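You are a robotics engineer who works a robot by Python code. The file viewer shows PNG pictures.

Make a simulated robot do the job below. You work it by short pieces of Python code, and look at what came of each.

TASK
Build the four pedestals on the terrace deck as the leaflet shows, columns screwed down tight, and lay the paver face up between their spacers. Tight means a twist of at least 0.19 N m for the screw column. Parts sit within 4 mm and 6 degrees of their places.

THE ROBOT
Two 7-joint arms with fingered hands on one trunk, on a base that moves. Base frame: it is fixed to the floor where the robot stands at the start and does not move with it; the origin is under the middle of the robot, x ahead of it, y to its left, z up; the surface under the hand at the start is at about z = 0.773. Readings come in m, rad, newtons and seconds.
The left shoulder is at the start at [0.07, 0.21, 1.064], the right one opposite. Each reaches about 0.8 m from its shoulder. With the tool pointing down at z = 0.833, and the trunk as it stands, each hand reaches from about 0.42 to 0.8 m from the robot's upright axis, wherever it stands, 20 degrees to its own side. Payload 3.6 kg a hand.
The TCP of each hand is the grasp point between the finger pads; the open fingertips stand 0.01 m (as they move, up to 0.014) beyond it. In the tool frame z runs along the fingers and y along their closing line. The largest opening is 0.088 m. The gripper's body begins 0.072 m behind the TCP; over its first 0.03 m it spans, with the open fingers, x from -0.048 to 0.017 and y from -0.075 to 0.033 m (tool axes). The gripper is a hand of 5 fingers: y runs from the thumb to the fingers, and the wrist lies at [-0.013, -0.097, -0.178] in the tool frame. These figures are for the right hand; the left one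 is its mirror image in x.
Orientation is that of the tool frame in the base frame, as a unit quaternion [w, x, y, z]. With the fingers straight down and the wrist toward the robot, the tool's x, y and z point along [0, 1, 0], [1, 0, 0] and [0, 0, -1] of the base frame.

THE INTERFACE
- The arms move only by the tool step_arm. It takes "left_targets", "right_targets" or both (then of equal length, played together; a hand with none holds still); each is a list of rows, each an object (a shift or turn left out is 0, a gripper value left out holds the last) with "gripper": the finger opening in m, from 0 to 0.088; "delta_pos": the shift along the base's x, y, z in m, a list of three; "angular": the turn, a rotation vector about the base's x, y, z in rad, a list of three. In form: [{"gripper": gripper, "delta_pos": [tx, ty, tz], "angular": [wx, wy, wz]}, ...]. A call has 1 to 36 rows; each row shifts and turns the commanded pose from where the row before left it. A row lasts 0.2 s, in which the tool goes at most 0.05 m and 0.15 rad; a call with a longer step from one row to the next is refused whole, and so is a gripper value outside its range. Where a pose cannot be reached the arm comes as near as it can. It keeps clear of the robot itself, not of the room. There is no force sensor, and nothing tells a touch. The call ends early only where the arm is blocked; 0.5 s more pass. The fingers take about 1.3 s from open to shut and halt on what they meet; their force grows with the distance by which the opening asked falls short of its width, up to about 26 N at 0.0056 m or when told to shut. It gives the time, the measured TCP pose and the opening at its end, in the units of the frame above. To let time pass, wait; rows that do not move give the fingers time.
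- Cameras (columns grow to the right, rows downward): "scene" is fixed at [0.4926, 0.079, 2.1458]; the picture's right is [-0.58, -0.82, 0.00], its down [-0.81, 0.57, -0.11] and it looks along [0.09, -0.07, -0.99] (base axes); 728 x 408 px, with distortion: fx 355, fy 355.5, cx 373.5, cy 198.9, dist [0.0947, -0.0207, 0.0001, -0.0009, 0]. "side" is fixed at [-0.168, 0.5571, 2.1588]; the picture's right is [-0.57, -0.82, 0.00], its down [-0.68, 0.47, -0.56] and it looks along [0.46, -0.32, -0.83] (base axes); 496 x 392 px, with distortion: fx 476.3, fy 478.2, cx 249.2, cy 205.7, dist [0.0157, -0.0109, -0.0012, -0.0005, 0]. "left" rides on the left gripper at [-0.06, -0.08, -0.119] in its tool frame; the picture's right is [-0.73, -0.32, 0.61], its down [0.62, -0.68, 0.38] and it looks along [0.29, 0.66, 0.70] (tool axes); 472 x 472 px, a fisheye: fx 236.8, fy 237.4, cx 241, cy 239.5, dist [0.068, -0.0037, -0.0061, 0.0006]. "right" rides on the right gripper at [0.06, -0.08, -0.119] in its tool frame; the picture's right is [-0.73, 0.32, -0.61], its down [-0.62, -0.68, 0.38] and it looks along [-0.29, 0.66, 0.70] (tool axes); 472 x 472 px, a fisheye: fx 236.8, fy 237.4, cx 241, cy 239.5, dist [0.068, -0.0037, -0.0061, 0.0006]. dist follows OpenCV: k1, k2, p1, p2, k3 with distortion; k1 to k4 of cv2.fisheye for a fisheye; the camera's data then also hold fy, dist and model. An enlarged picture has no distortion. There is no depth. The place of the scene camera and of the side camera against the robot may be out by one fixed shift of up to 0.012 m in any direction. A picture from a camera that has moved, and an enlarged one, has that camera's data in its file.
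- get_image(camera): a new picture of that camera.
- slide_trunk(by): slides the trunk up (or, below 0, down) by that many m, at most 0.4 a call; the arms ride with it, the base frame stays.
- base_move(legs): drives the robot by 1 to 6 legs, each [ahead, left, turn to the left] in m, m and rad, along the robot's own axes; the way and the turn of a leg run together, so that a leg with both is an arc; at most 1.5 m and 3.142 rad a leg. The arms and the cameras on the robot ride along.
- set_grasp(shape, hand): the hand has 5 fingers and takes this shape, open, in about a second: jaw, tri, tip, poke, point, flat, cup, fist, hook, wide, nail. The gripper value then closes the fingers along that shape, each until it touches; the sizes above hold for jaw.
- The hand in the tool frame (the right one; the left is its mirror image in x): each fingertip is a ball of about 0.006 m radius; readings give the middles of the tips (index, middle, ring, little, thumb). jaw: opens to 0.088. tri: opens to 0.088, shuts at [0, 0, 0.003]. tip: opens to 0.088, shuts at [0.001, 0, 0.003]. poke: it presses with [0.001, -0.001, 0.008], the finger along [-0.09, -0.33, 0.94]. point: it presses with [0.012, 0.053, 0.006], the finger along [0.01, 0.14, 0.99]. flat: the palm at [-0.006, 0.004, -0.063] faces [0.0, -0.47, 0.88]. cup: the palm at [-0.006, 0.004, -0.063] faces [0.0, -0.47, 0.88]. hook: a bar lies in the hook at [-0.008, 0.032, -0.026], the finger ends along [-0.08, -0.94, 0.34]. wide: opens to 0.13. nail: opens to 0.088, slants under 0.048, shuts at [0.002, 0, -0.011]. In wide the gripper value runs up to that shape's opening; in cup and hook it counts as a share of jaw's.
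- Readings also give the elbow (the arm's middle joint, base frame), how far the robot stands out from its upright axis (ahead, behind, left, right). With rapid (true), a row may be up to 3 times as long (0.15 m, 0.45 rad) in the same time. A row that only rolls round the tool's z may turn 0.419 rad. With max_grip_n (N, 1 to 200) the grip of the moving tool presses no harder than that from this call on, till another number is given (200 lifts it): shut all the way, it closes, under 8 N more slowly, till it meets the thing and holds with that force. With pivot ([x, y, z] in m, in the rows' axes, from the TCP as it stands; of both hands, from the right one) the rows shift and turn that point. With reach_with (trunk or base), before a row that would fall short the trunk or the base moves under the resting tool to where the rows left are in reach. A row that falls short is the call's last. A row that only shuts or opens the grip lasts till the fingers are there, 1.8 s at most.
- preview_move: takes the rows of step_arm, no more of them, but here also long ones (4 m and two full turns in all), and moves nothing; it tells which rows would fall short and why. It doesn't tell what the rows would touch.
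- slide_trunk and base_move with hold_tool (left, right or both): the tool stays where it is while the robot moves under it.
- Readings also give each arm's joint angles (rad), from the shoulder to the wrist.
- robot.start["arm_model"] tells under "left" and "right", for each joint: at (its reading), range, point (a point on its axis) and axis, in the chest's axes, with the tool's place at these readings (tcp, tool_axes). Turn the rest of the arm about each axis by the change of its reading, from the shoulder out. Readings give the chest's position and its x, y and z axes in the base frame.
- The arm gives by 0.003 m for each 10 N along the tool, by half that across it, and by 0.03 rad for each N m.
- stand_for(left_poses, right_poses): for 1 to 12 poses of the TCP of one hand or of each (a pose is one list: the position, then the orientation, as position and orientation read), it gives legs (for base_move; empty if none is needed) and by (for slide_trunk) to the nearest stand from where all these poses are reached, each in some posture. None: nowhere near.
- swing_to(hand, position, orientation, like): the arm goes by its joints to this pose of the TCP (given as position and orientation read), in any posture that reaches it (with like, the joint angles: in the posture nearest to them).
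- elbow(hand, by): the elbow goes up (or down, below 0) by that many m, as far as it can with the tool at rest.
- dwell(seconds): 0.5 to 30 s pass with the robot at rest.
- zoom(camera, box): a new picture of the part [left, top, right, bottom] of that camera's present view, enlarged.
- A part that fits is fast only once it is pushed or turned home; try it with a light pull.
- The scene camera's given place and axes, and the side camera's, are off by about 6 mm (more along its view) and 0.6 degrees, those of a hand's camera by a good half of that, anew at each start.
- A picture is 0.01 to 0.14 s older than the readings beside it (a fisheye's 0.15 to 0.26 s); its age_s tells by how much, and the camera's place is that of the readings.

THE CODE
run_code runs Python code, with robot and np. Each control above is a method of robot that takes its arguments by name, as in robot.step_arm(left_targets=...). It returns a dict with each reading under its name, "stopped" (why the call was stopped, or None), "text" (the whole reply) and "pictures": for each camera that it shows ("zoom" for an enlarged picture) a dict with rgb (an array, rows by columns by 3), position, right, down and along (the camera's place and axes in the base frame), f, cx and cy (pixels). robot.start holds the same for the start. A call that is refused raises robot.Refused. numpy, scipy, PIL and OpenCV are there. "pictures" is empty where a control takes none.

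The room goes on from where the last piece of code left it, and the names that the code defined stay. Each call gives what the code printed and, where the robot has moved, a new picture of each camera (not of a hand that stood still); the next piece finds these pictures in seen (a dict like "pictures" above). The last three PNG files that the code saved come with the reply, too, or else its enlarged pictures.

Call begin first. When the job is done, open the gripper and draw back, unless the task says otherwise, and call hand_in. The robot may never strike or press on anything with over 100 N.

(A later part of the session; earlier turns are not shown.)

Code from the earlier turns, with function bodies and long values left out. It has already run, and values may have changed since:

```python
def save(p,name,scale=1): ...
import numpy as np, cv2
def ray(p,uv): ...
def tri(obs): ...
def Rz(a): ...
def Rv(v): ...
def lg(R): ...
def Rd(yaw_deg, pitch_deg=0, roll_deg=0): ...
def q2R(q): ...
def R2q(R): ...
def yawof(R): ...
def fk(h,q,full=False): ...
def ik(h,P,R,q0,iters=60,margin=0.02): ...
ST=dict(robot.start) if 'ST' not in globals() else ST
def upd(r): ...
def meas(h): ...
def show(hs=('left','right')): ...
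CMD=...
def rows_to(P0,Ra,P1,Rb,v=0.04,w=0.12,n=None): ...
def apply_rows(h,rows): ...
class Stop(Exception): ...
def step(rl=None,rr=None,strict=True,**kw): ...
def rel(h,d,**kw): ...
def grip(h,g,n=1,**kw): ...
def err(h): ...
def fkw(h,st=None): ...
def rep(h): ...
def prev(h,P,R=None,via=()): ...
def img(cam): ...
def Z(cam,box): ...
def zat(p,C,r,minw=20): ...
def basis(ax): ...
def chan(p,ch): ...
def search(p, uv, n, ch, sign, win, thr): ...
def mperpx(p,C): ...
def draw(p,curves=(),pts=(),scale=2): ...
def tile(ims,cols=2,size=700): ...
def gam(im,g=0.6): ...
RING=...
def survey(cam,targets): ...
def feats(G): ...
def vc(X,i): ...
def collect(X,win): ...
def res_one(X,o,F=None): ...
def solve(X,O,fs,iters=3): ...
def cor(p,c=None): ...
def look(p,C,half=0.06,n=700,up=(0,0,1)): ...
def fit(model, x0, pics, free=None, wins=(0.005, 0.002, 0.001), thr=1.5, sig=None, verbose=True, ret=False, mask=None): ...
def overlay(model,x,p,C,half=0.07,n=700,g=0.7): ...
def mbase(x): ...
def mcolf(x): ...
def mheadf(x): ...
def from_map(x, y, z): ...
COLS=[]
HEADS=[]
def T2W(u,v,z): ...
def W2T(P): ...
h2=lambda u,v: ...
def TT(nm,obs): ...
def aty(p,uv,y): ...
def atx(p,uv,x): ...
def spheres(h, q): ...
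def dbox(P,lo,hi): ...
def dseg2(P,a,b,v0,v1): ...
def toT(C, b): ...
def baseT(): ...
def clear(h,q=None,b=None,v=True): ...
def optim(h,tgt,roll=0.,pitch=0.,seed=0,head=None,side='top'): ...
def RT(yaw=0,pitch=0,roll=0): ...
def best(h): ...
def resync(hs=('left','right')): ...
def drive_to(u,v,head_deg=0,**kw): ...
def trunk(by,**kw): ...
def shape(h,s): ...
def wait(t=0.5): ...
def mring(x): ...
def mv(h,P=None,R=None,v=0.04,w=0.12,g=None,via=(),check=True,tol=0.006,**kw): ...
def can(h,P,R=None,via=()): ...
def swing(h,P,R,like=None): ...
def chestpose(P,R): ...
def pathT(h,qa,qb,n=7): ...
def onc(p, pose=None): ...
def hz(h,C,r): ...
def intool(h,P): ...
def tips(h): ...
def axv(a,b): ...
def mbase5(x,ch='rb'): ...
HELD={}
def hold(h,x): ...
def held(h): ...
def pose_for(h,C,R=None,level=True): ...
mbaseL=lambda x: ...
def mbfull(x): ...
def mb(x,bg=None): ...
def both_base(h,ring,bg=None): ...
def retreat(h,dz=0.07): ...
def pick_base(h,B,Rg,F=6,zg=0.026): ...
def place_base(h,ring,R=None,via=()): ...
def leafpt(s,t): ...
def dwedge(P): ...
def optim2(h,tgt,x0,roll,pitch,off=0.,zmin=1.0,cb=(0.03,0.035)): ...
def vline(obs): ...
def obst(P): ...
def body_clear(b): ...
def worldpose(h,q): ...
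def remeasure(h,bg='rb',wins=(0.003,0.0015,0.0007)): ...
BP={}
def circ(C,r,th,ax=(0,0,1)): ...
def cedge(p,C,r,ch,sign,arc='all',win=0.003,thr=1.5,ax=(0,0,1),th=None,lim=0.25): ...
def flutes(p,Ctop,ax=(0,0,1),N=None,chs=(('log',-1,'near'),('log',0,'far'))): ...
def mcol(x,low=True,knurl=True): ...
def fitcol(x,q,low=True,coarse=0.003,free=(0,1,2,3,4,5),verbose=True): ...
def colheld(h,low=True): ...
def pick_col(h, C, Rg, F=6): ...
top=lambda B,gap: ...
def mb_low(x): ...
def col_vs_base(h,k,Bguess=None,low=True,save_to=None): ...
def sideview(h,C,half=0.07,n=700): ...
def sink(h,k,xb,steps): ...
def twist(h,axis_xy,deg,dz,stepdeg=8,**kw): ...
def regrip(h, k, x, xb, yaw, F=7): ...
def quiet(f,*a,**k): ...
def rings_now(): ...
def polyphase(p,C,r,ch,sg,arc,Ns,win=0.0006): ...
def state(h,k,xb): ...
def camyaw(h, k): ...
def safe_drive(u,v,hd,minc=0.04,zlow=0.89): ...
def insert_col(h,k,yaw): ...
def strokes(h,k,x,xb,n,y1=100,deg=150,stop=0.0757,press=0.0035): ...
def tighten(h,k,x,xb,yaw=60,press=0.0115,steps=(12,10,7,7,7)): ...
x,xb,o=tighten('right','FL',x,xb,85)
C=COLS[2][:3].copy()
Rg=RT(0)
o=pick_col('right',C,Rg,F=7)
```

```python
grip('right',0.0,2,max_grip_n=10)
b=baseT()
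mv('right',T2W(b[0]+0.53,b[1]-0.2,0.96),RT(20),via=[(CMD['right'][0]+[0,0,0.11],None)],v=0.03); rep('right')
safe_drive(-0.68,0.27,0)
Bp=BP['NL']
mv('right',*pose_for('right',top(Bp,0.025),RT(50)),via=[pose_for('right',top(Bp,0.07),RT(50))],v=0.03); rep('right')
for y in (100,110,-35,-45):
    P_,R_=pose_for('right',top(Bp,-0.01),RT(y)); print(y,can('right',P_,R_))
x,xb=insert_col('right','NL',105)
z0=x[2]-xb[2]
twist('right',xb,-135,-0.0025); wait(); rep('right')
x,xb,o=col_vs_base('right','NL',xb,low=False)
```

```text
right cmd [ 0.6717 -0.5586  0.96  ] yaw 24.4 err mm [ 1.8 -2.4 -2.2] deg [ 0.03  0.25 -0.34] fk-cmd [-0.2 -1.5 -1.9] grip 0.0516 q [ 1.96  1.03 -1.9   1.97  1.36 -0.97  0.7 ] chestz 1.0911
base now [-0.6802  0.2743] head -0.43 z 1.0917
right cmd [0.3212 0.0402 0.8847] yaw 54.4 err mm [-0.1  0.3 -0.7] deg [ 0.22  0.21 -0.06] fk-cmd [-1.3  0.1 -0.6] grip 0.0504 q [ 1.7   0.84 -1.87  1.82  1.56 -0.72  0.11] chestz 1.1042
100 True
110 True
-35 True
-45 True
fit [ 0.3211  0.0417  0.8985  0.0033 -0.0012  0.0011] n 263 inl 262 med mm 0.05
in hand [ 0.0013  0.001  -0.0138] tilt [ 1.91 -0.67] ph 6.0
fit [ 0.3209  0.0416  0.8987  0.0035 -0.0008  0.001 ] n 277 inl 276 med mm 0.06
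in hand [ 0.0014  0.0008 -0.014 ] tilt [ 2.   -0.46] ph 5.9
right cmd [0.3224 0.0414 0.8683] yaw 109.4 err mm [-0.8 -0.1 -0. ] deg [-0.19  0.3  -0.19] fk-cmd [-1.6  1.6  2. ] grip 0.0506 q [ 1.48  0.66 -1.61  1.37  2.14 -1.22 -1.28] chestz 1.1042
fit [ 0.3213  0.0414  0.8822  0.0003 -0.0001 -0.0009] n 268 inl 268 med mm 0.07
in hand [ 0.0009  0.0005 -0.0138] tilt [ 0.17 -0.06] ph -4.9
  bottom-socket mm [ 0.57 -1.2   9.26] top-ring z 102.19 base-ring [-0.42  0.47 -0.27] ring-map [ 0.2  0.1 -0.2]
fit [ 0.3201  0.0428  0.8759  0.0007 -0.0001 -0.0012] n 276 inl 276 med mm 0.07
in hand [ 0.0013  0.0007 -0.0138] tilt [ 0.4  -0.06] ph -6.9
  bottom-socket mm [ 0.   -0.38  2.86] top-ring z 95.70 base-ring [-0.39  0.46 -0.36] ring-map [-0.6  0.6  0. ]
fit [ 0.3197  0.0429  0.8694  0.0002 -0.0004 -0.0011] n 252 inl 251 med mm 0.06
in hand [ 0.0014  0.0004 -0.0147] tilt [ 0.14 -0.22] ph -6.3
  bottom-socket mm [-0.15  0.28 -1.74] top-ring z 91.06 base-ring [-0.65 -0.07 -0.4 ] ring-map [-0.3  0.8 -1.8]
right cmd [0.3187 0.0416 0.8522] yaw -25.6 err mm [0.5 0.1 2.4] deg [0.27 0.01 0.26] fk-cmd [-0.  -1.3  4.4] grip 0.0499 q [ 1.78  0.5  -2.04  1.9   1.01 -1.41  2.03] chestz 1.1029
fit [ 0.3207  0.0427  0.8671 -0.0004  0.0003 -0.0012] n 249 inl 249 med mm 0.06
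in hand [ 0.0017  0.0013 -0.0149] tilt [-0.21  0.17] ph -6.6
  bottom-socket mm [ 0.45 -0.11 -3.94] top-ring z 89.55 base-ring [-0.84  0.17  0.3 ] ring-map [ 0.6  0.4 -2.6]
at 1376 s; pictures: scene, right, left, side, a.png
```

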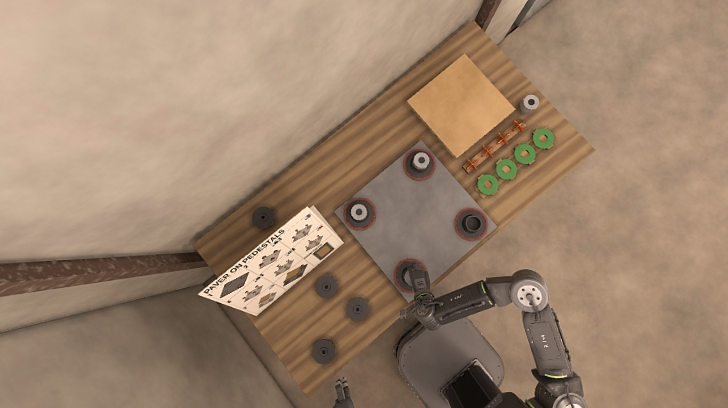

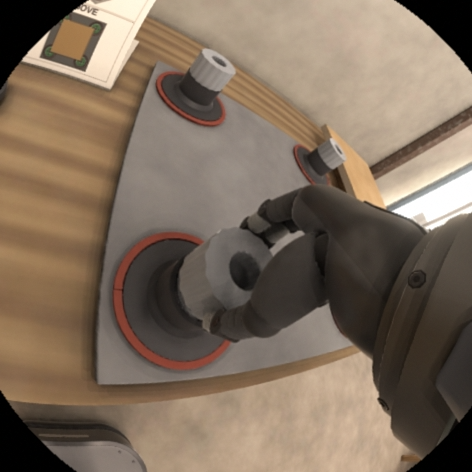

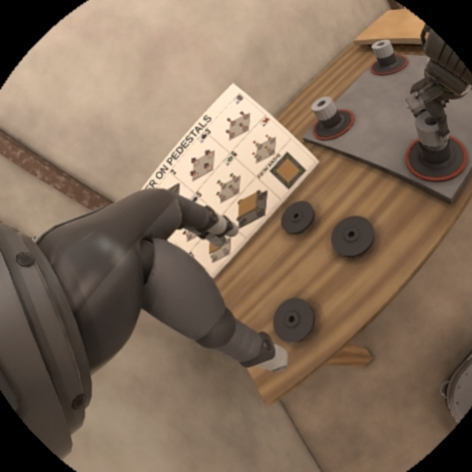

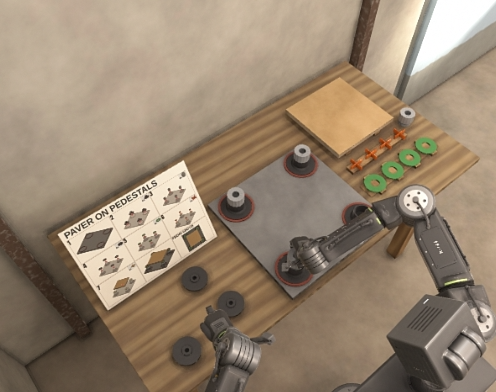

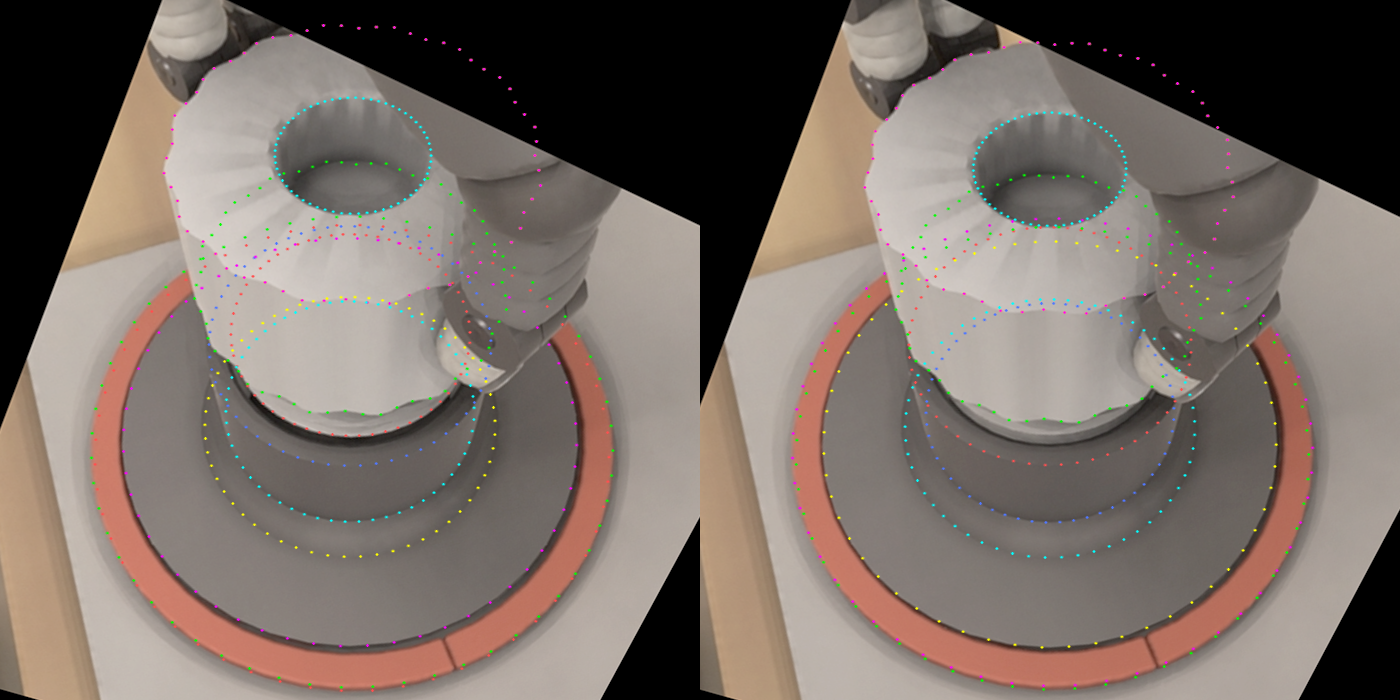

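```python
x,xb,o=strokes('right','NL',x,xb,12,y1=108,deg=133,stop=0.0755); rep('right'); save(o,'a.png')
```

```text
stroke 0: 89.97 -> 87.62 mm, lag 0.5 deg tilt [-0.3 -0.1] intool [  0.9   1.8 -14.9] err [ 0.2 -0.3  2.4] [0.  0.2 0.1] press 3.2 j6 -1.321
stroke 1: 87.82 -> 86.30 mm, lag 0.2 deg tilt [-0.1 -0.4] intool [ -0.7   0.3 -14.5] err [-0.7 -0.5  3.6] [-0.3 -0.2  0.4] press 2.7 j6 -1.337
stroke 2: 87.06 -> 84.84 mm, lag 1.8 deg tilt [-0.  -0.1] intool [ -0.6   0.8 -14.5] err [-0.5  0.5  2.5] [ 0.  -0.3  0.4] press 2.6 j6 -1.337
stroke 3: 85.01 -> 83.60 mm, lag 1.1 deg tilt [-0.2 -0.2] intool [  0.5  -1.5 -14.8] err [-0.1 -1.   2. ] [-0.  -0.   0.5] press 1.9 j6 -1.321
stroke 4: 83.59 -> 82.19 mm, lag 0.6 deg tilt [ 0.3 -0.2] intool [ -0.2   0.6 -14.2] err [0.5 0.1 2.1] [-0.1 -0.3  0.6] press 2.3 j6 -1.307
stroke 5: 82.15 -> 80.81 mm, lag 0.4 deg tilt [ 0.1 -0. ] intool [  0.3   0.4 -15. ] err [-0.6  1.3  0.4] [ 0.1 -0.2  0.8] press 1.1 j6 -1.318
angle error (array([-0.5969,  1.2556,  0.3722]), array([ 0.1305, -0.1884,  0.7921]))
stroke 6: 80.48 -> 79.17 mm, lag -0.1 deg tilt [-0.   0.1] intool [  1.6   0.1 -13.7] err [-0.1  0.1  1.2] [ 0.3 -0.2  0.8] press 1.8 j6 -1.314
angle error (array([-0.1187,  0.1482,  1.2255]), array([ 0.29  , -0.2174,  0.7921]))
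stroke 7: 79.14 -> 77.41 mm, lag 0.8 deg tilt [-0.1  0.1] intool [  0.2   0.9 -15.2] err [-0.9  0.1  0.4] [0.3 0.  1. ] press 0.1 j6 -1.312
angle error (array([-0.9021,  0.0881,  0.3607]), array([0.2537, 0.0363, 0.9518]))
stroke 8: 77.60 -> 76.11 mm, lag 0.6 deg tilt [ 0.2 -0. ] intool [ -0.2   0.2 -14.9] err [ 0.5  0.4 -0.6] [ 0.1 -0.3  0.8] press -0.0 j6 -1.307
angle error (array([ 0.4817,  0.3678, -0.6458]), array([ 0.1016, -0.3479,  0.7921]))
stroke 9: 76.77 -> 75.06 mm, lag 2.4 deg tilt [ 0.1 -0. ] intool [  0.8   1.4 -15.4] err [-0.3 -0.1 -0.6] [ 0.1 -0.3  1.2] press 0.3 j6 -1.304
right cmd [0.3195 0.0421 0.8395] yaw -20.6 err mm [-0.3 -0.1 -0.6] deg [ 0.1  -0.35  1.21] fk-cmd [-0.7 -0.3  1.1] grip 0.051 q [ 1.83  0.52 -2.11  1.93  0.98 -1.3   1.99] chestz 1.088
at 1641 s; pictures: scene, right, side, a.png
```

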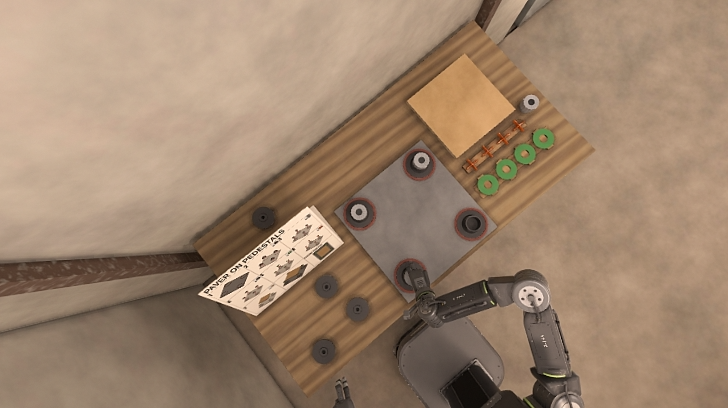

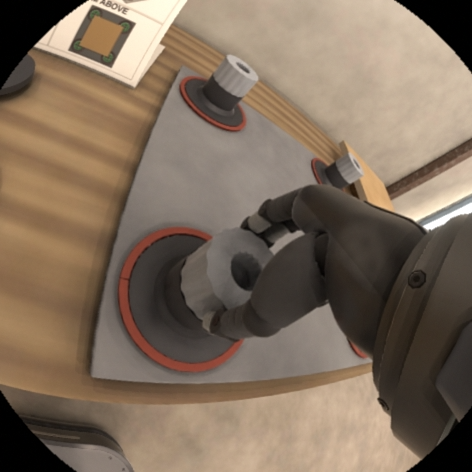

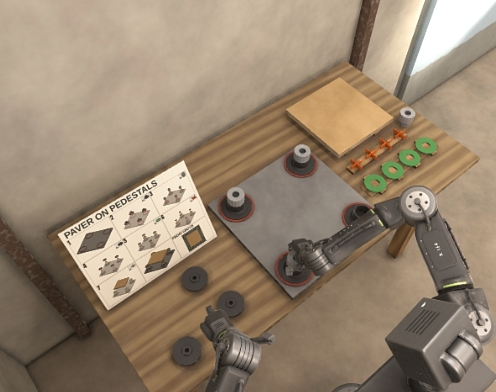

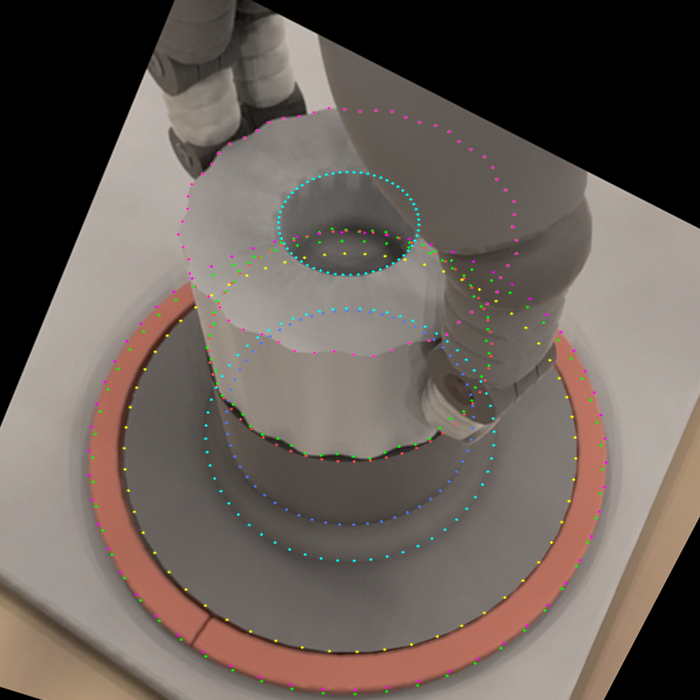

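```python
_step0=globals().get('_step0',step)
def quant(rows):
    if not rows: return rows
    out=[]; ep=np.zeros(3); ea=np.zeros(3)
    for r in rows:
        r=dict(r)
        if 'delta_pos' in r:
            w=np.array(r['delta_pos'])+ep; v=np.round(w,4); ep=w-v; r['delta_pos']=v.tolist()
        if 'angular' in r:
            w=np.array(r['angular'])+ea; v=np.round(w,3); ea=w-v; r['angular']=v.tolist()
        out.append(r)
    return out
def step(rl=None,rr=None,strict=True,**kw): return _step0(quant(rl),quant(rr),strict,**kw)
x,xb,o=tighten('right','NL',x,xb,75,steps=(12,10,7,7,7,7)); save(o,'a.png')
```

```text
yaw 79.4 yerr -0.10 | col ph 20.5 base ph 3.5 (amp 0.053) | z 75.02 press -0.8 intool [ -1.1   0.8 -13.7] ftx [ 8.4 -7.7 -1.5] tilt [ 0.1 -0.6]
yaw 79.4 yerr -0.18 | col ph 19.9 base ph 3.4 (amp 0.053) | z 75.10 press 9.2 intool [ -0.8   0.4 -15.3] ftx [ 8.4 -6.8  0. ] tilt [ 0.4 -0.5]
yaw 67.5 yerr 0.33 | col ph 15.8 base ph 2.5 (amp 0.053) | z 75.04 press 8.7 intool [ -2.8   0.3 -15.8] ftx [ 8.9 -6.1 -5.3] tilt [ 0.5 -0. ]
yaw 57.4 yerr 0.46 | col ph 9.8 base ph 0.4 (amp 0.063) | z 74.91 press 8.2 intool [ -4.6   0.5 -16.2] ftx [ 8.4 -5.7 -9.4] tilt [ 0.4 -0.1]
yaw 50.4 yerr 0.35 | col ph 4.9 base ph 8.1 (amp 0.060) | z 75.15 press 8.3 intool [ -4.4   0.4 -16.3] ftx [10.1 -5.7 -9.8] tilt [0.3 0.2]
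yaw 43.5 yerr 0.80 | col ph 21.9 base ph 7.4 (amp 0.056) | z 75.05 press 8.1 intool [ -4.5   0.6 -16.4] ftx [ 10.1  -5.7 -11.3] tilt [0.2 0.1]
yaw 36.5 yerr 1.10 | col ph 20.4 base ph 5.4 (amp 0.058) | z 75.05 press 7.7 intool [ -5.6   0.9 -16.8] ftx [ 10.8  -5.8 -13.5] tilt [0.5 0.1]
yaw 29.5 yerr 1.11 | col ph 14.7 base ph 8.2 (amp 0.058) | z 74.91 press 7.3 intool [ -5.5   0.9 -17. ] ftx [ 10.8  -5.8 -15.1] tilt [0.4 0.3]
yaw 29.5 yerr -0.23 | col ph 7.2 base ph 1.9 (amp 0.052) | z 74.96 press -0.5 intool [ -2.    0.6 -16.8] ftx [ 6.4 -7.3  0.4] tilt [-0.2 -0.2]
at 1724 s; pictures: scene, right, side, a.png
```

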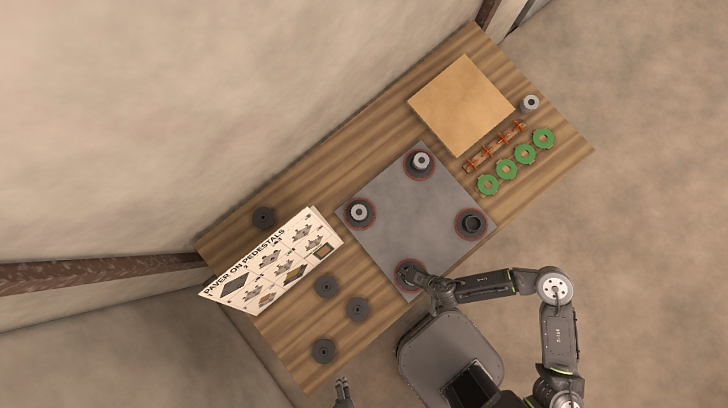

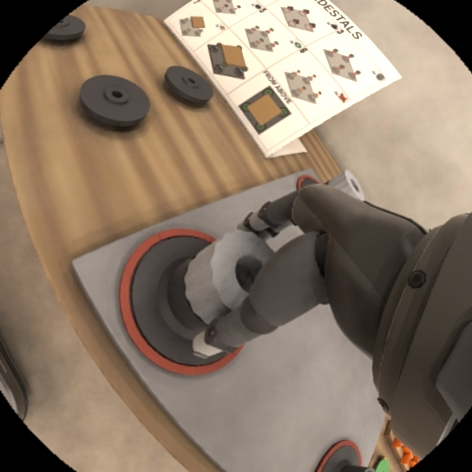

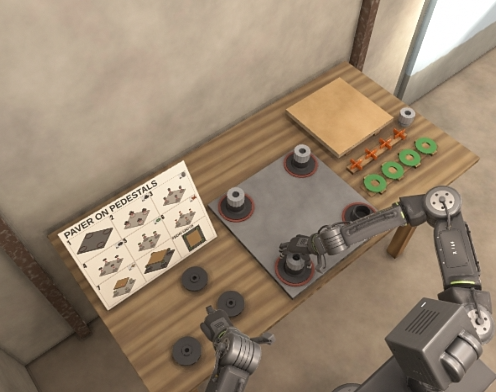

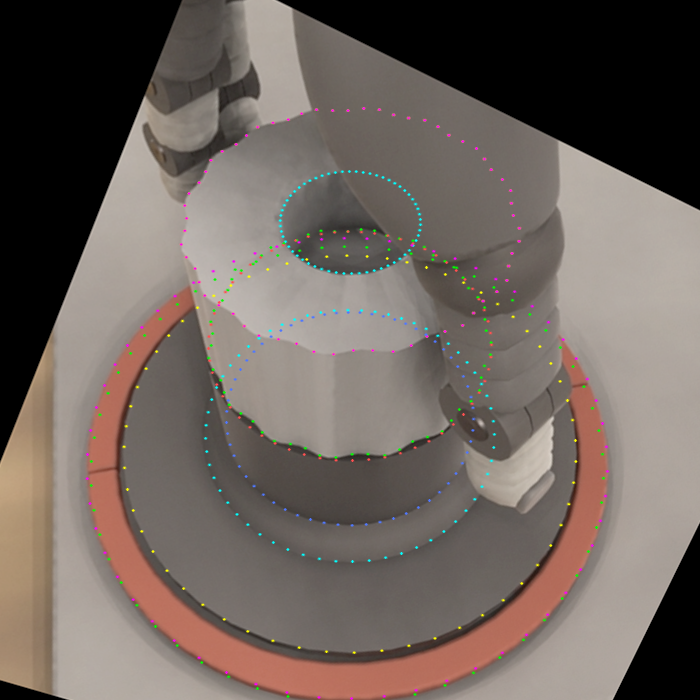

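```python
rel('right',[0,0,0.08],v=0.02,tol=0.01); resync()
b=baseT()
mv('right',T2W(b[0]+0.52,b[1]-0.22,0.98),RT(10)); rep('right')
safe_drive(-0.52,-0.27,0)
C=COLS[3][:3].copy(); Rg=RT(0)
print(can('right',C+[0,0,0.04],Rg,via=[(C+[0,0,0.13],Rg)]))
mv('right',C+[0,0,0.095],Rg,via=[(C+[0,0.0,0.17],Rg)],v=0.03); wait(); rep('right')
grip('right',0.088,1)
o=pick_col('right',C,Rg,F=7); save(o,'a.png')
```

```text
right cmd [ 0.3205 -0.0565  0.98  ] yaw 14.4 err mm [ 0.3 -2.8 -4.2] deg [0.38 0.12 0.24] fk-cmd [-0.  -1.8 -2.2] grip 0.0791 q [ 2.09  1.04 -2.01  2.02  1.32 -1.02  0.89] chestz 1.0962
base now [-0.5202 -0.2611] head 0.02 z 1.0956
True
right cmd [ 0.5921 -0.7227  0.8575] yaw 4.4 err mm [0.1 1.  0.1] deg [0.15 0.14 0.07] fk-cmd [-1.1 -0.   0.8] grip 0.0791 q [ 1.85  1.14 -2.13  1.64  1.26 -0.71  0.69] chestz 1.095
fit [ 0.5924 -0.725   0.8153  0.      0.      0.0012] n 341 inl 341 med mm 0.04
seen-map [ 0.2878 -2.2584  0.2847]
0.0611 [[0.0068, 0.0406, 0.0047], [-0.0066, 0.0327, 0.0032], [0.0001, -0.0323, 0.0035]]
right cmd [ 0.5924 -0.725   0.8423] yaw 4.4 err mm [ 0.7 -0.3 -0.4] deg [0.15 0.2  0.07] fk-cmd [-1.5 -0.5 -1. ] grip 0.0596 q [ 1.8   1.13 -2.12  1.62  1.23 -0.67  0.7 ] chestz 1.0968
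fit [ 0.5945 -0.7228  0.8538  0.0001  0.0055  0.0013] n 266 inl 265 med mm 0.04
in hand [ 0.002   0.0023 -0.0114] tilt [0.05 3.17] ph 7.4
at 1750 s; pictures: scene, right, left, side, a.png
```

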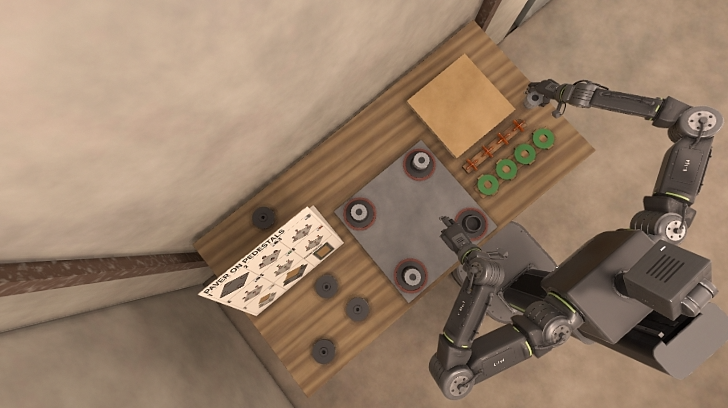

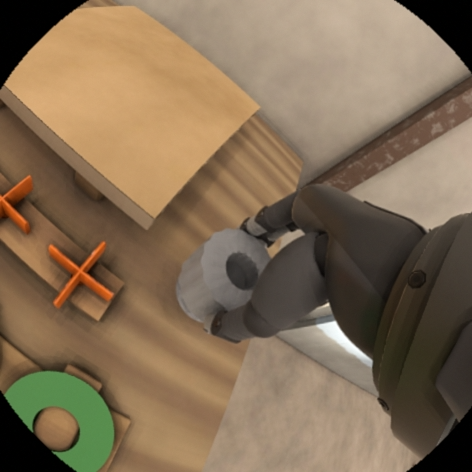

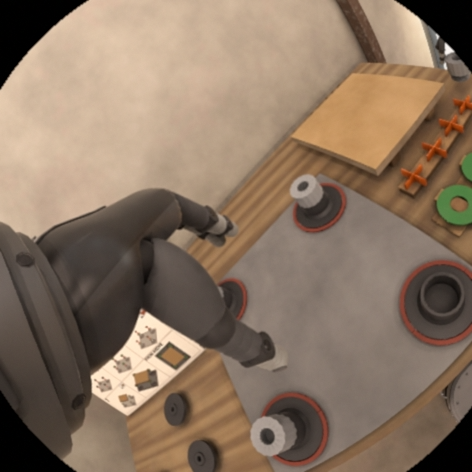

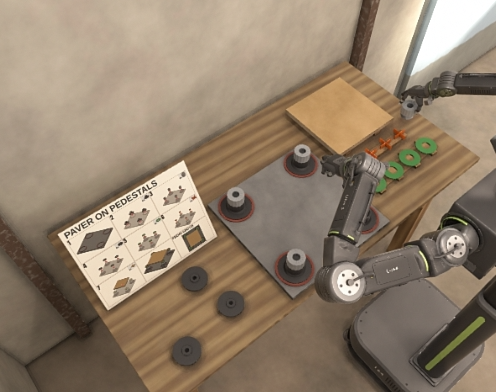

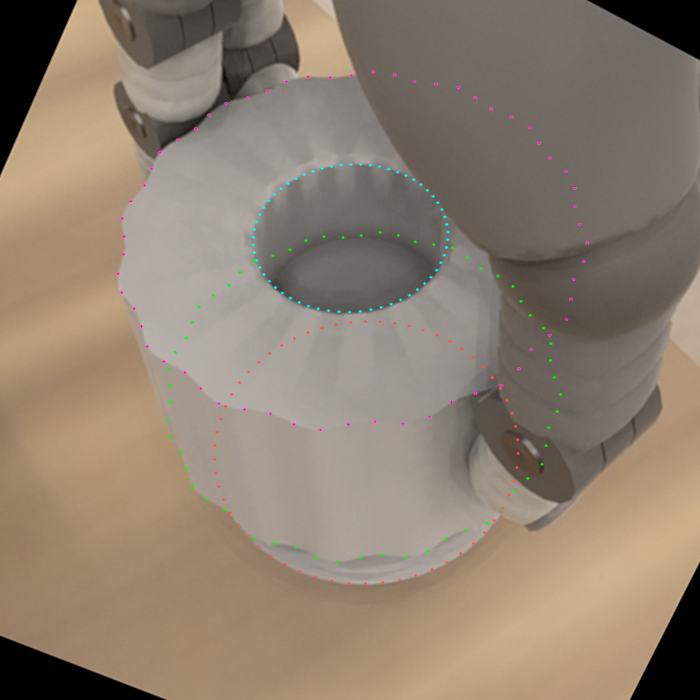

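```python
grip('right',0.0,2,max_grip_n=10)
b=baseT()
mv('right',T2W(b[0]+0.53,b[1]-0.25,0.96),RT(20),via=[(CMD['right'][0]+[0,0,0.11],None)],v=0.025); rep('right')
safe_drive(-0.68,-0.04,0)
Bp=BP['NR']
x,q=colheld('right')
mv('right',*pose_for('right',top(Bp,0.025),RT(50)),via=[pose_for('right',top(Bp,0.07),RT(50))],v=0.03); rep('right')
x,xb=insert_col('right','NR',105)
z0=x[2]-xb[2]
twist('right',xb,-130,-0.0025); wait(); rep('right')
x,xb,o=col_vs_base('right','NR',xb,low=False)
```

```text
right cmd [ 0.5335 -0.6067  0.96  ] yaw 24.4 err mm [ 1.  -0.9 -0.4] deg [0.04 0.12 0.21] fk-cmd [-0.   2.  -1.5] grip 0.0565 q [ 2.04  1.13 -2.    1.94  1.44 -0.92  0.53] chestz 1.0939
base now [-0.682  -0.0371] head 0.17 z 1.0953
fit [ 0.3583 -0.3908  0.9708 -0.001   0.0056  0.0006] n 291 inl 290 med mm 0.05
in hand [ 0.003   0.0033 -0.0117] tilt [-0.58  3.22] ph 3.4
right cmd [ 0.3444 -0.265   0.8864] yaw 54.4 err mm [0.2 1.7 0.9] deg [-0.28  0.05  0.17] fk-cmd [-0.6  1.5  1.3] grip 0.057 q [ 1.79  0.84 -1.96  1.82  1.66 -0.66  0.08] chestz 1.0931
fit [ 0.344  -0.2609  0.8983 -0.001   0.001   0.0018] n 288 inl 287 med mm 0.05
in hand [ 0.0034  0.0032 -0.0117] tilt [-0.56  0.58] ph 10.4
fit [ 0.3439 -0.261   0.8984 -0.001   0.001   0.0018] n 305 inl 301 med mm 0.06
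in hand [ 0.0034  0.0032 -0.0117] tilt [-0.55  0.59] ph 10.5
right cmd [ 0.3477 -0.2631  0.8703] yaw 109.4 err mm [1.  1.5 0.3] deg [-0.01 -0.13 -0.07] fk-cmd [0.1 3.3 2.1] grip 0.057 q [ 1.52  0.62 -1.64  1.28  2.22 -1.29 -1.27] chestz 1.0956
fit [ 0.3442 -0.2612  0.8822 -0.0008 -0.0002 -0.0004] n 308 inl 308 med mm 0.06
in hand [ 0.0035  0.0032 -0.0116] tilt [-0.44 -0.14] ph -2.1
  bottom-socket mm [2.04 2.58 9.59] top-ring z 103.00 base-ring [ 0.39 -0.27  0.21] ring-map [-2.  -1.6 -0.9]
fit [ 0.3426 -0.2637  0.8757 -0.0001  0.     -0.0004] n 306 inl 306 med mm 0.06
in hand [ 0.0035  0.0032 -0.0116] tilt [-0.07  0.01] ph -2.2
  bottom-socket mm [-0.04  0.19  3.19] top-ring z 96.50 base-ring [ 0.32 -0.29  0.11] ring-map [-1.9 -1.9 -1. ]
fit [ 0.3428 -0.2634  0.8687  0.0001 -0.0005 -0.0003] n 268 inl 268 med mm 0.03
in hand [ 0.0033  0.0036 -0.0123] tilt [ 0.03 -0.29] ph -1.5
  bottom-socket mm [ 0.26  0.29 -2.53] top-ring z 90.98 base-ring [ 0.08 -0.89  0.31] ring-map [-1.8 -0.8 -2.4]
right cmd [ 0.3384 -0.2646  0.8535] yaw -20.6 err mm [1.1 2.  2.3] deg [ 0.11 -0.12  0.03] fk-cmd [-0.2  1.5  2.3] grip 0.0562 q [ 1.78  0.59 -2.04  2.    0.9  -1.34  2.05] chestz 1.0974
fit [ 0.3428 -0.2634  0.8677 -0.0001  0.0001  0.0004] n 253 inl 252 med mm 0.04
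in hand [ 0.0038  0.004  -0.0139] tilt [-0.04  0.09] ph 2.3
  bottom-socket mm [-0.23 -0.5  -3.04] top-ring z 89.64 base-ring [-0.86  0.18 -0.53] ring-map [-0.3 -1.5 -2. ]
at 1794 s; pictures: scene, right, left, side, a.png
```

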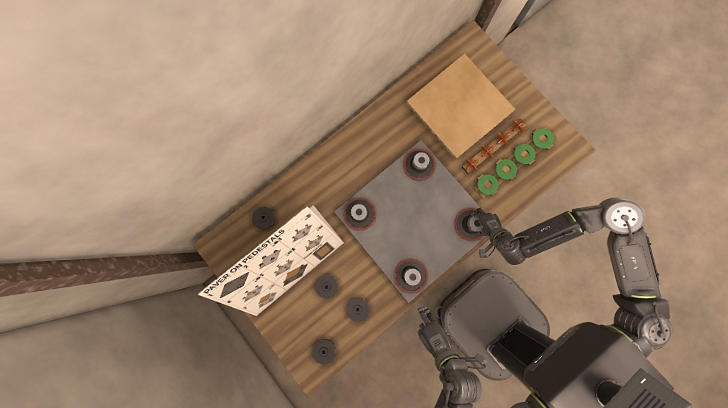

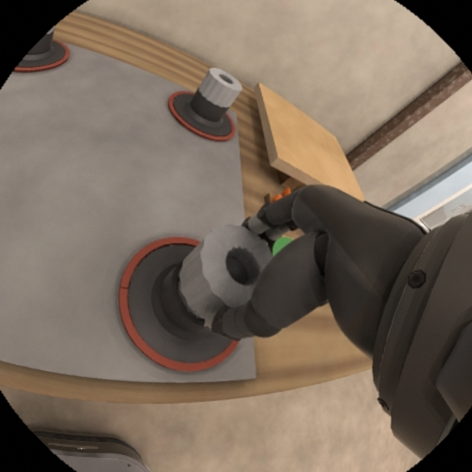

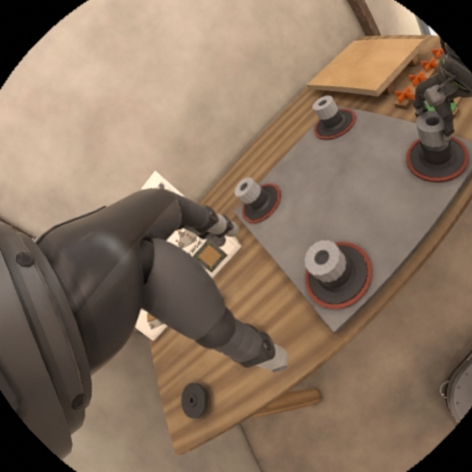

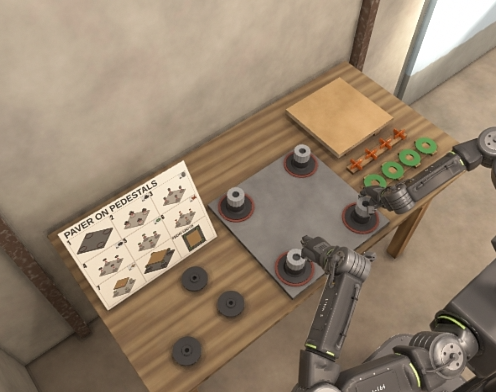

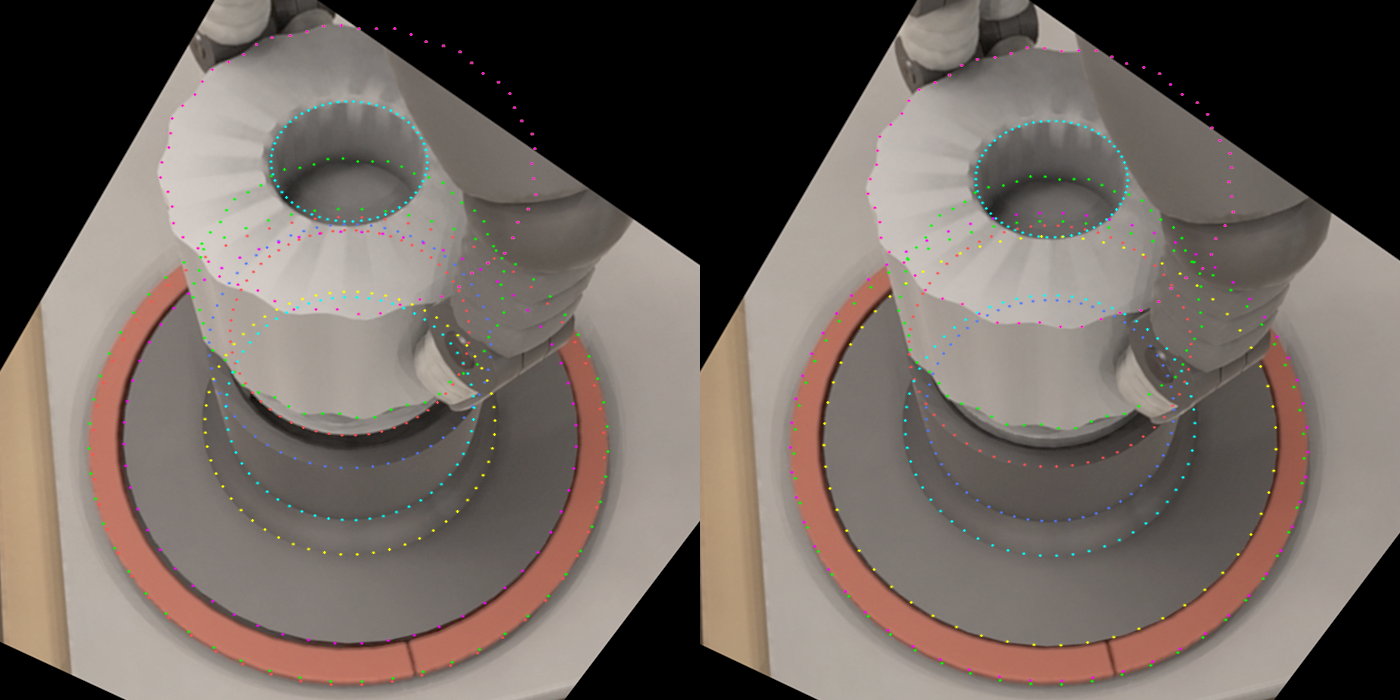

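```python
x,xb,o=strokes('right','NR',x,xb,12,y1=106,deg=133,stop=0.0755); rep('right'); save(o,'a.png')
```

```text
stroke 0: 90.52 -> 87.80 mm, lag 0.2 deg tilt [-0.  -0.3] intool [ -1.3   1.7 -14.4] err [1.7 1.1 2.6] [-0.3 -0.2  0.3] press 3.1 j6 -1.351
stroke 1: 88.54 -> 86.41 mm, lag 0.9 deg tilt [-0.3 -0.3] intool [ -1.    1.3 -14.8] err [1.3 2.6 2.5] [-0.1  0.2  0.2] press 2.4 j6 -1.333
stroke 2: 86.45 -> 85.06 mm, lag 0.3 deg tilt [-0.1 -0.2] intool [ -0.3  -0.5 -14.9] err [0.  0.9 2.4] [-0.  -0.2  0.2] press 1.9 j6 -1.344
stroke 3: 84.95 -> 84.30 mm, lag 0.4 deg tilt [-0.4 -0.3] intool [  0.4  -0.5 -14.1] err [1.4 0.6 2.5] [-0.2  0.1 -0. ] press 3.1 j6 -1.33
stroke 4: 84.31 -> 82.24 mm, lag 1.5 deg tilt [-0.1 -0.1] intool [  1.    2.  -15.6] err [-0.2  0.9  0.6] [-0.  -0.   0.3] press 2.1 j6 -1.347
stroke 5: 82.30 -> 80.62 mm, lag 0.7 deg tilt [-0.1 -0.1] intool [  0.1   0.7 -14.6] err [1.4 2.2 1.9] [ 0.1 -0.   0.3] press 2.5 j6 -1.346
stroke 6: 81.30 -> 79.56 mm, lag 0.1 deg tilt [-0.1 -0.3] intool [  1.3   1.3 -15. ] err [1.  0.8 1.1] [-0.3 -0.   0.3] press 2.3 j6 -1.339
stroke 7: 79.22 -> 77.80 mm, lag -0.2 deg tilt [-0.1 -0. ] intool [ -0.5   1.2 -14.8] err [2.  0.7 2.5] [0.1 0.  0.2] press 2.0 j6 -1.354
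stroke 8: 77.81 -> 76.43 mm, lag 0.7 deg tilt [-0.1  0.2] intool [  0.5   0.2 -14.9] err [1.7 0.4 2.8] [ 0.3 -0.1  0.2] press 1.6 j6 -1.337
stroke 9: 76.56 -> 75.18 mm, lag -0.0 deg tilt [-0.  -0.2] intool [ -0.3   0.5 -14.6] err [0.7 1.9 2.2] [-0.1 -0.2 -0.1] press 1.9 j6 -1.353
right cmd [ 0.3433 -0.2628  0.8387] yaw -22.6 err mm [0.7 1.9 2.2] deg [-0.14 -0.24 -0.1 ] fk-cmd [-1.4  0.1  1.4] grip 0.0502 q [ 1.81  0.5  -2.1   1.91  1.   -1.35  2.04] chestz 1.0922
at 2062 s; pictures: scene, right, side, a.png
```

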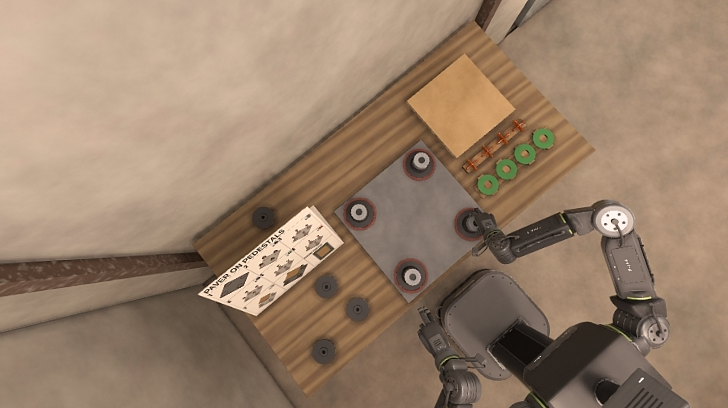

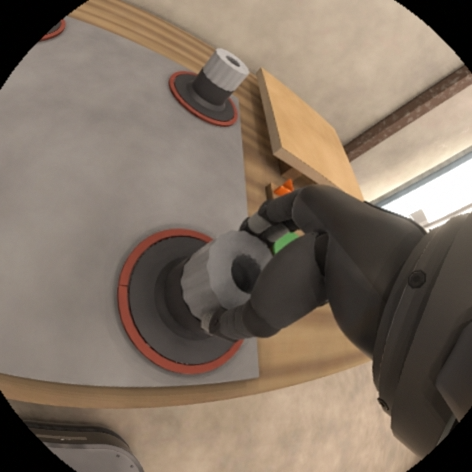

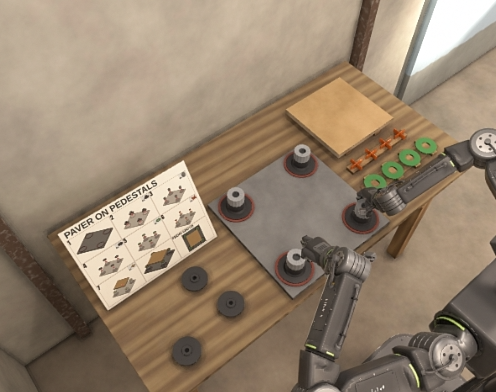

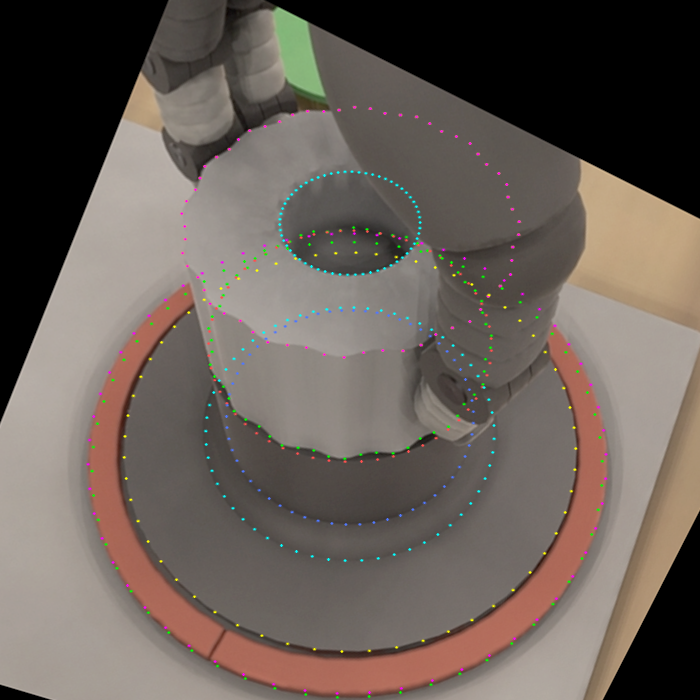

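```python
x,xb,o=tighten('right','NR',x,xb,80,steps=(12,10,7,7,7,7)); save(o,'a.png')
```

```text
yaw 84.4 yerr 0.11 | col ph 5.6 base ph 6.4 (amp 0.050) | z 74.93 press -0.9 intool [  0.7   0.  -13.9] ftx [ 8. -8.  0.] tilt [ 0.1 -0.3]
yaw 84.4 yerr 0.03 | col ph 5.5 base ph 6.4 (amp 0.049) | z 74.94 press 9.0 intool [  0.3  -0.2 -15.6] ftx [ 8. -8.  0.] tilt [ 0.3 -0.3]
yaw 72.4 yerr 0.57 | col ph 2.3 base ph 5.9 (amp 0.054) | z 75.36 press 9.0 intool [ -1.8  -0.1 -15.9] ftx [ 9.8 -7.4 -6.1] tilt [0.4 0. ]
yaw 62.4 yerr 0.66 | col ph 18.9 base ph 4.1 (amp 0.062) | z 75.08 press 8.3 intool [ -2.8  -0.1 -16.4] ftx [ 9.3 -6.3 -9.5] tilt [0.1 0.1]
yaw 55.4 yerr 0.99 | col ph 13.4 base ph 2.8 (amp 0.064) | z 75.04 press 8.1 intool [ -3.2   0.  -16.5] ftx [  9.3  -6.3 -10.1] tilt [ 0.3 -0.1]
yaw 48.4 yerr 0.93 | col ph 9.8 base ph 2.1 (amp 0.058) | z 74.84 press 7.7 intool [ -3.6   0.1 -16.8] ftx [  9.3  -6.2 -12. ] tilt [ 0.5 -0.1]
yaw 41.4 yerr 1.18 | col ph 8.1 base ph 5.4 (amp 0.060) | z 75.05 press 7.7 intool [ -4.    0.3 -16.9] ftx [ 11.9  -4.9 -14.1] tilt [0.2 0.4]
yaw 34.4 yerr 1.20 | col ph 2.2 base ph 2.6 (amp 0.061) | z 74.96 press 7.2 intool [ -4.2   0.2 -17.4] ftx [ 11.9  -5.5 -16.5] tilt [0.2 0.3]
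yaw 34.4 yerr 0.20 | col ph 17.4 base ph 5.2 (amp 0.057) | z 74.61 press -1.0 intool [  0.7   0.9 -17. ] ftx [ 6.3 -7.2 -1.4] tilt [-0.3 -0.2]
at 2146 s; pictures: scene, right, side, a.png
```

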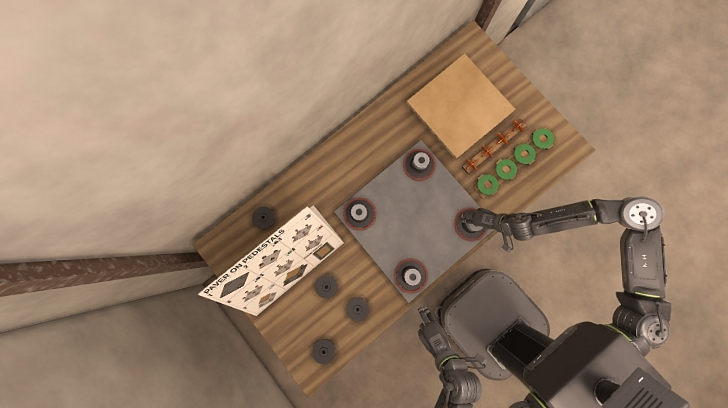

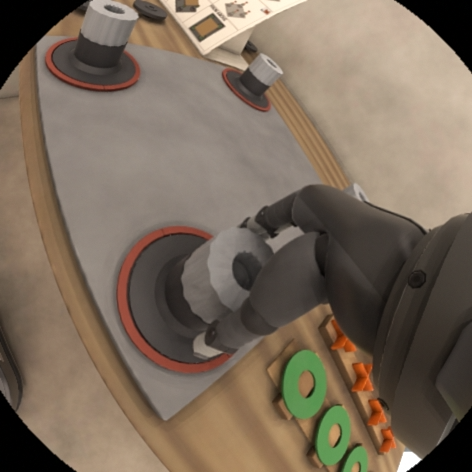

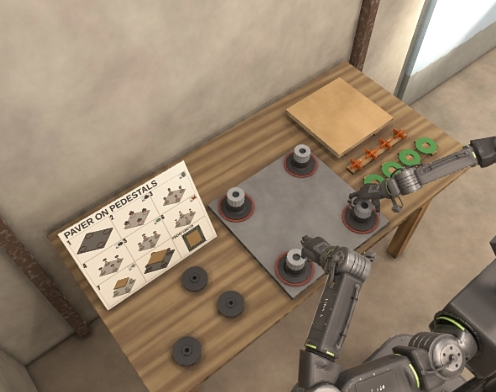

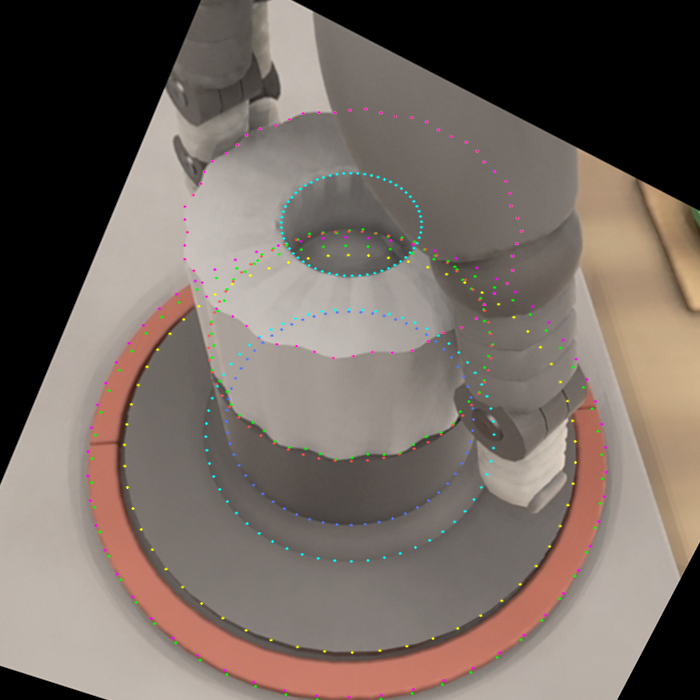

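```python
rel('right',[0,0,0.10],v=0.02,tol=0.01); resync()
xs=np.r_[1.18,0.75,-0.96,1.09,1.48,-1.15,-0.55,-0.305,0.252,0.698,1.06,np.radians([81,0,0]),0.02]
tg=np.r_[W2T(HEADS[3][:3])[:2],0.781]; S5=[]
for roll,zmin in [(0,1.05),(0,1.09),(0.15,1.07)]:
    S5.append(optim2('right',tg,xs,roll,0,0,zmin,cb=(0.055,0.055)))
x=S5[0]; p_,r_,pts,_=fk('right',x[:7],True); print(toT(pts,x[7:11]))
C_,r_,nm=spheres('right',x[:7]); P_=toT(C_,x[7:11]); o=dwedge(P_)-r_
print([(n,P_[i].round(3).tolist(),round(o[i],3)) for i,n in enumerate(nm) if o[i]<0.06])
```

```text
cl -0.011 q [ 1.42  0.79 -1.63  0.87  2.12 -0.94 -0.95] b [-0.331  0.285  0.702  1.05 ] ypr [87.  0.  0.] e 0.0000 -0.0000 {'leaf': (-0.011, 'fore'), 'wall': (0.046, 'wrist'), 'lwall': (0.578, 'fing'), 'post': (0.278, 'fing')}
cl -0.015 q [ 1.34  0.78 -1.61  0.85  2.12 -0.86 -0.97] b [-0.331  0.29   0.703  1.09 ] ypr [84.  0.  0.] e 0.0000 -0.0000 {'leaf': (-0.015, 'fore'), 'wall': (0.049, 'wrist'), 'lwall': (0.578, 'fing'), 'post': (0.279, 'fing')}
cl -0.009 q [ 1.38  0.78 -1.65  0.83  2.17 -0.88 -0.74] b [-0.33   0.288  0.697  1.07 ] ypr [73.  0.  9.] e 0.0000 0.0000 {'leaf': (-0.009, 'fore'), 'wall': (0.041, 'fing'), 'lwall': (0.58, 'fing'), 'post': (0.281, 'fing')}
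[[-0.1869  0.2213  1.0501]
 [-0.1431  0.1694  1.0502]
 [-0.052   0.1606  1.0406]
 [ 0.1629  0.1687  1.0135]
 [ 0.2484  0.2127  0.9965]
 [ 0.3865  0.3495  0.9589]
 [ 0.3884  0.3826  0.915 ]]
[('fore', [0.206, 0.191, 1.005], np.float64(0.033)), ('fore', [0.248, 0.213, 0.996], np.float64(0.005)), ('fore', [0.248, 0.213, 0.996], np.float64(0.01)), ('fore', [0.271, 0.235, 0.99], np.float64(-0.011)), ('fore', [0.294, 0.258, 0.984], np.float64(-0.011)), ('fore', [0.317, 0.281, 0.978], np.float64(0.01)), ('fore', [0.34, 0.304, 0.971], np.float64(0.033)), ('fore', [0.363, 0.327, 0.965], np.float64(0.056)), ('cam', [0.334, 0.372, 0.914], np.float64(0.054)), ('cam', [0.313, 0.366, 0.906], np.float64(0.033))]
at 2150 s; pictures: scene, right, side
```

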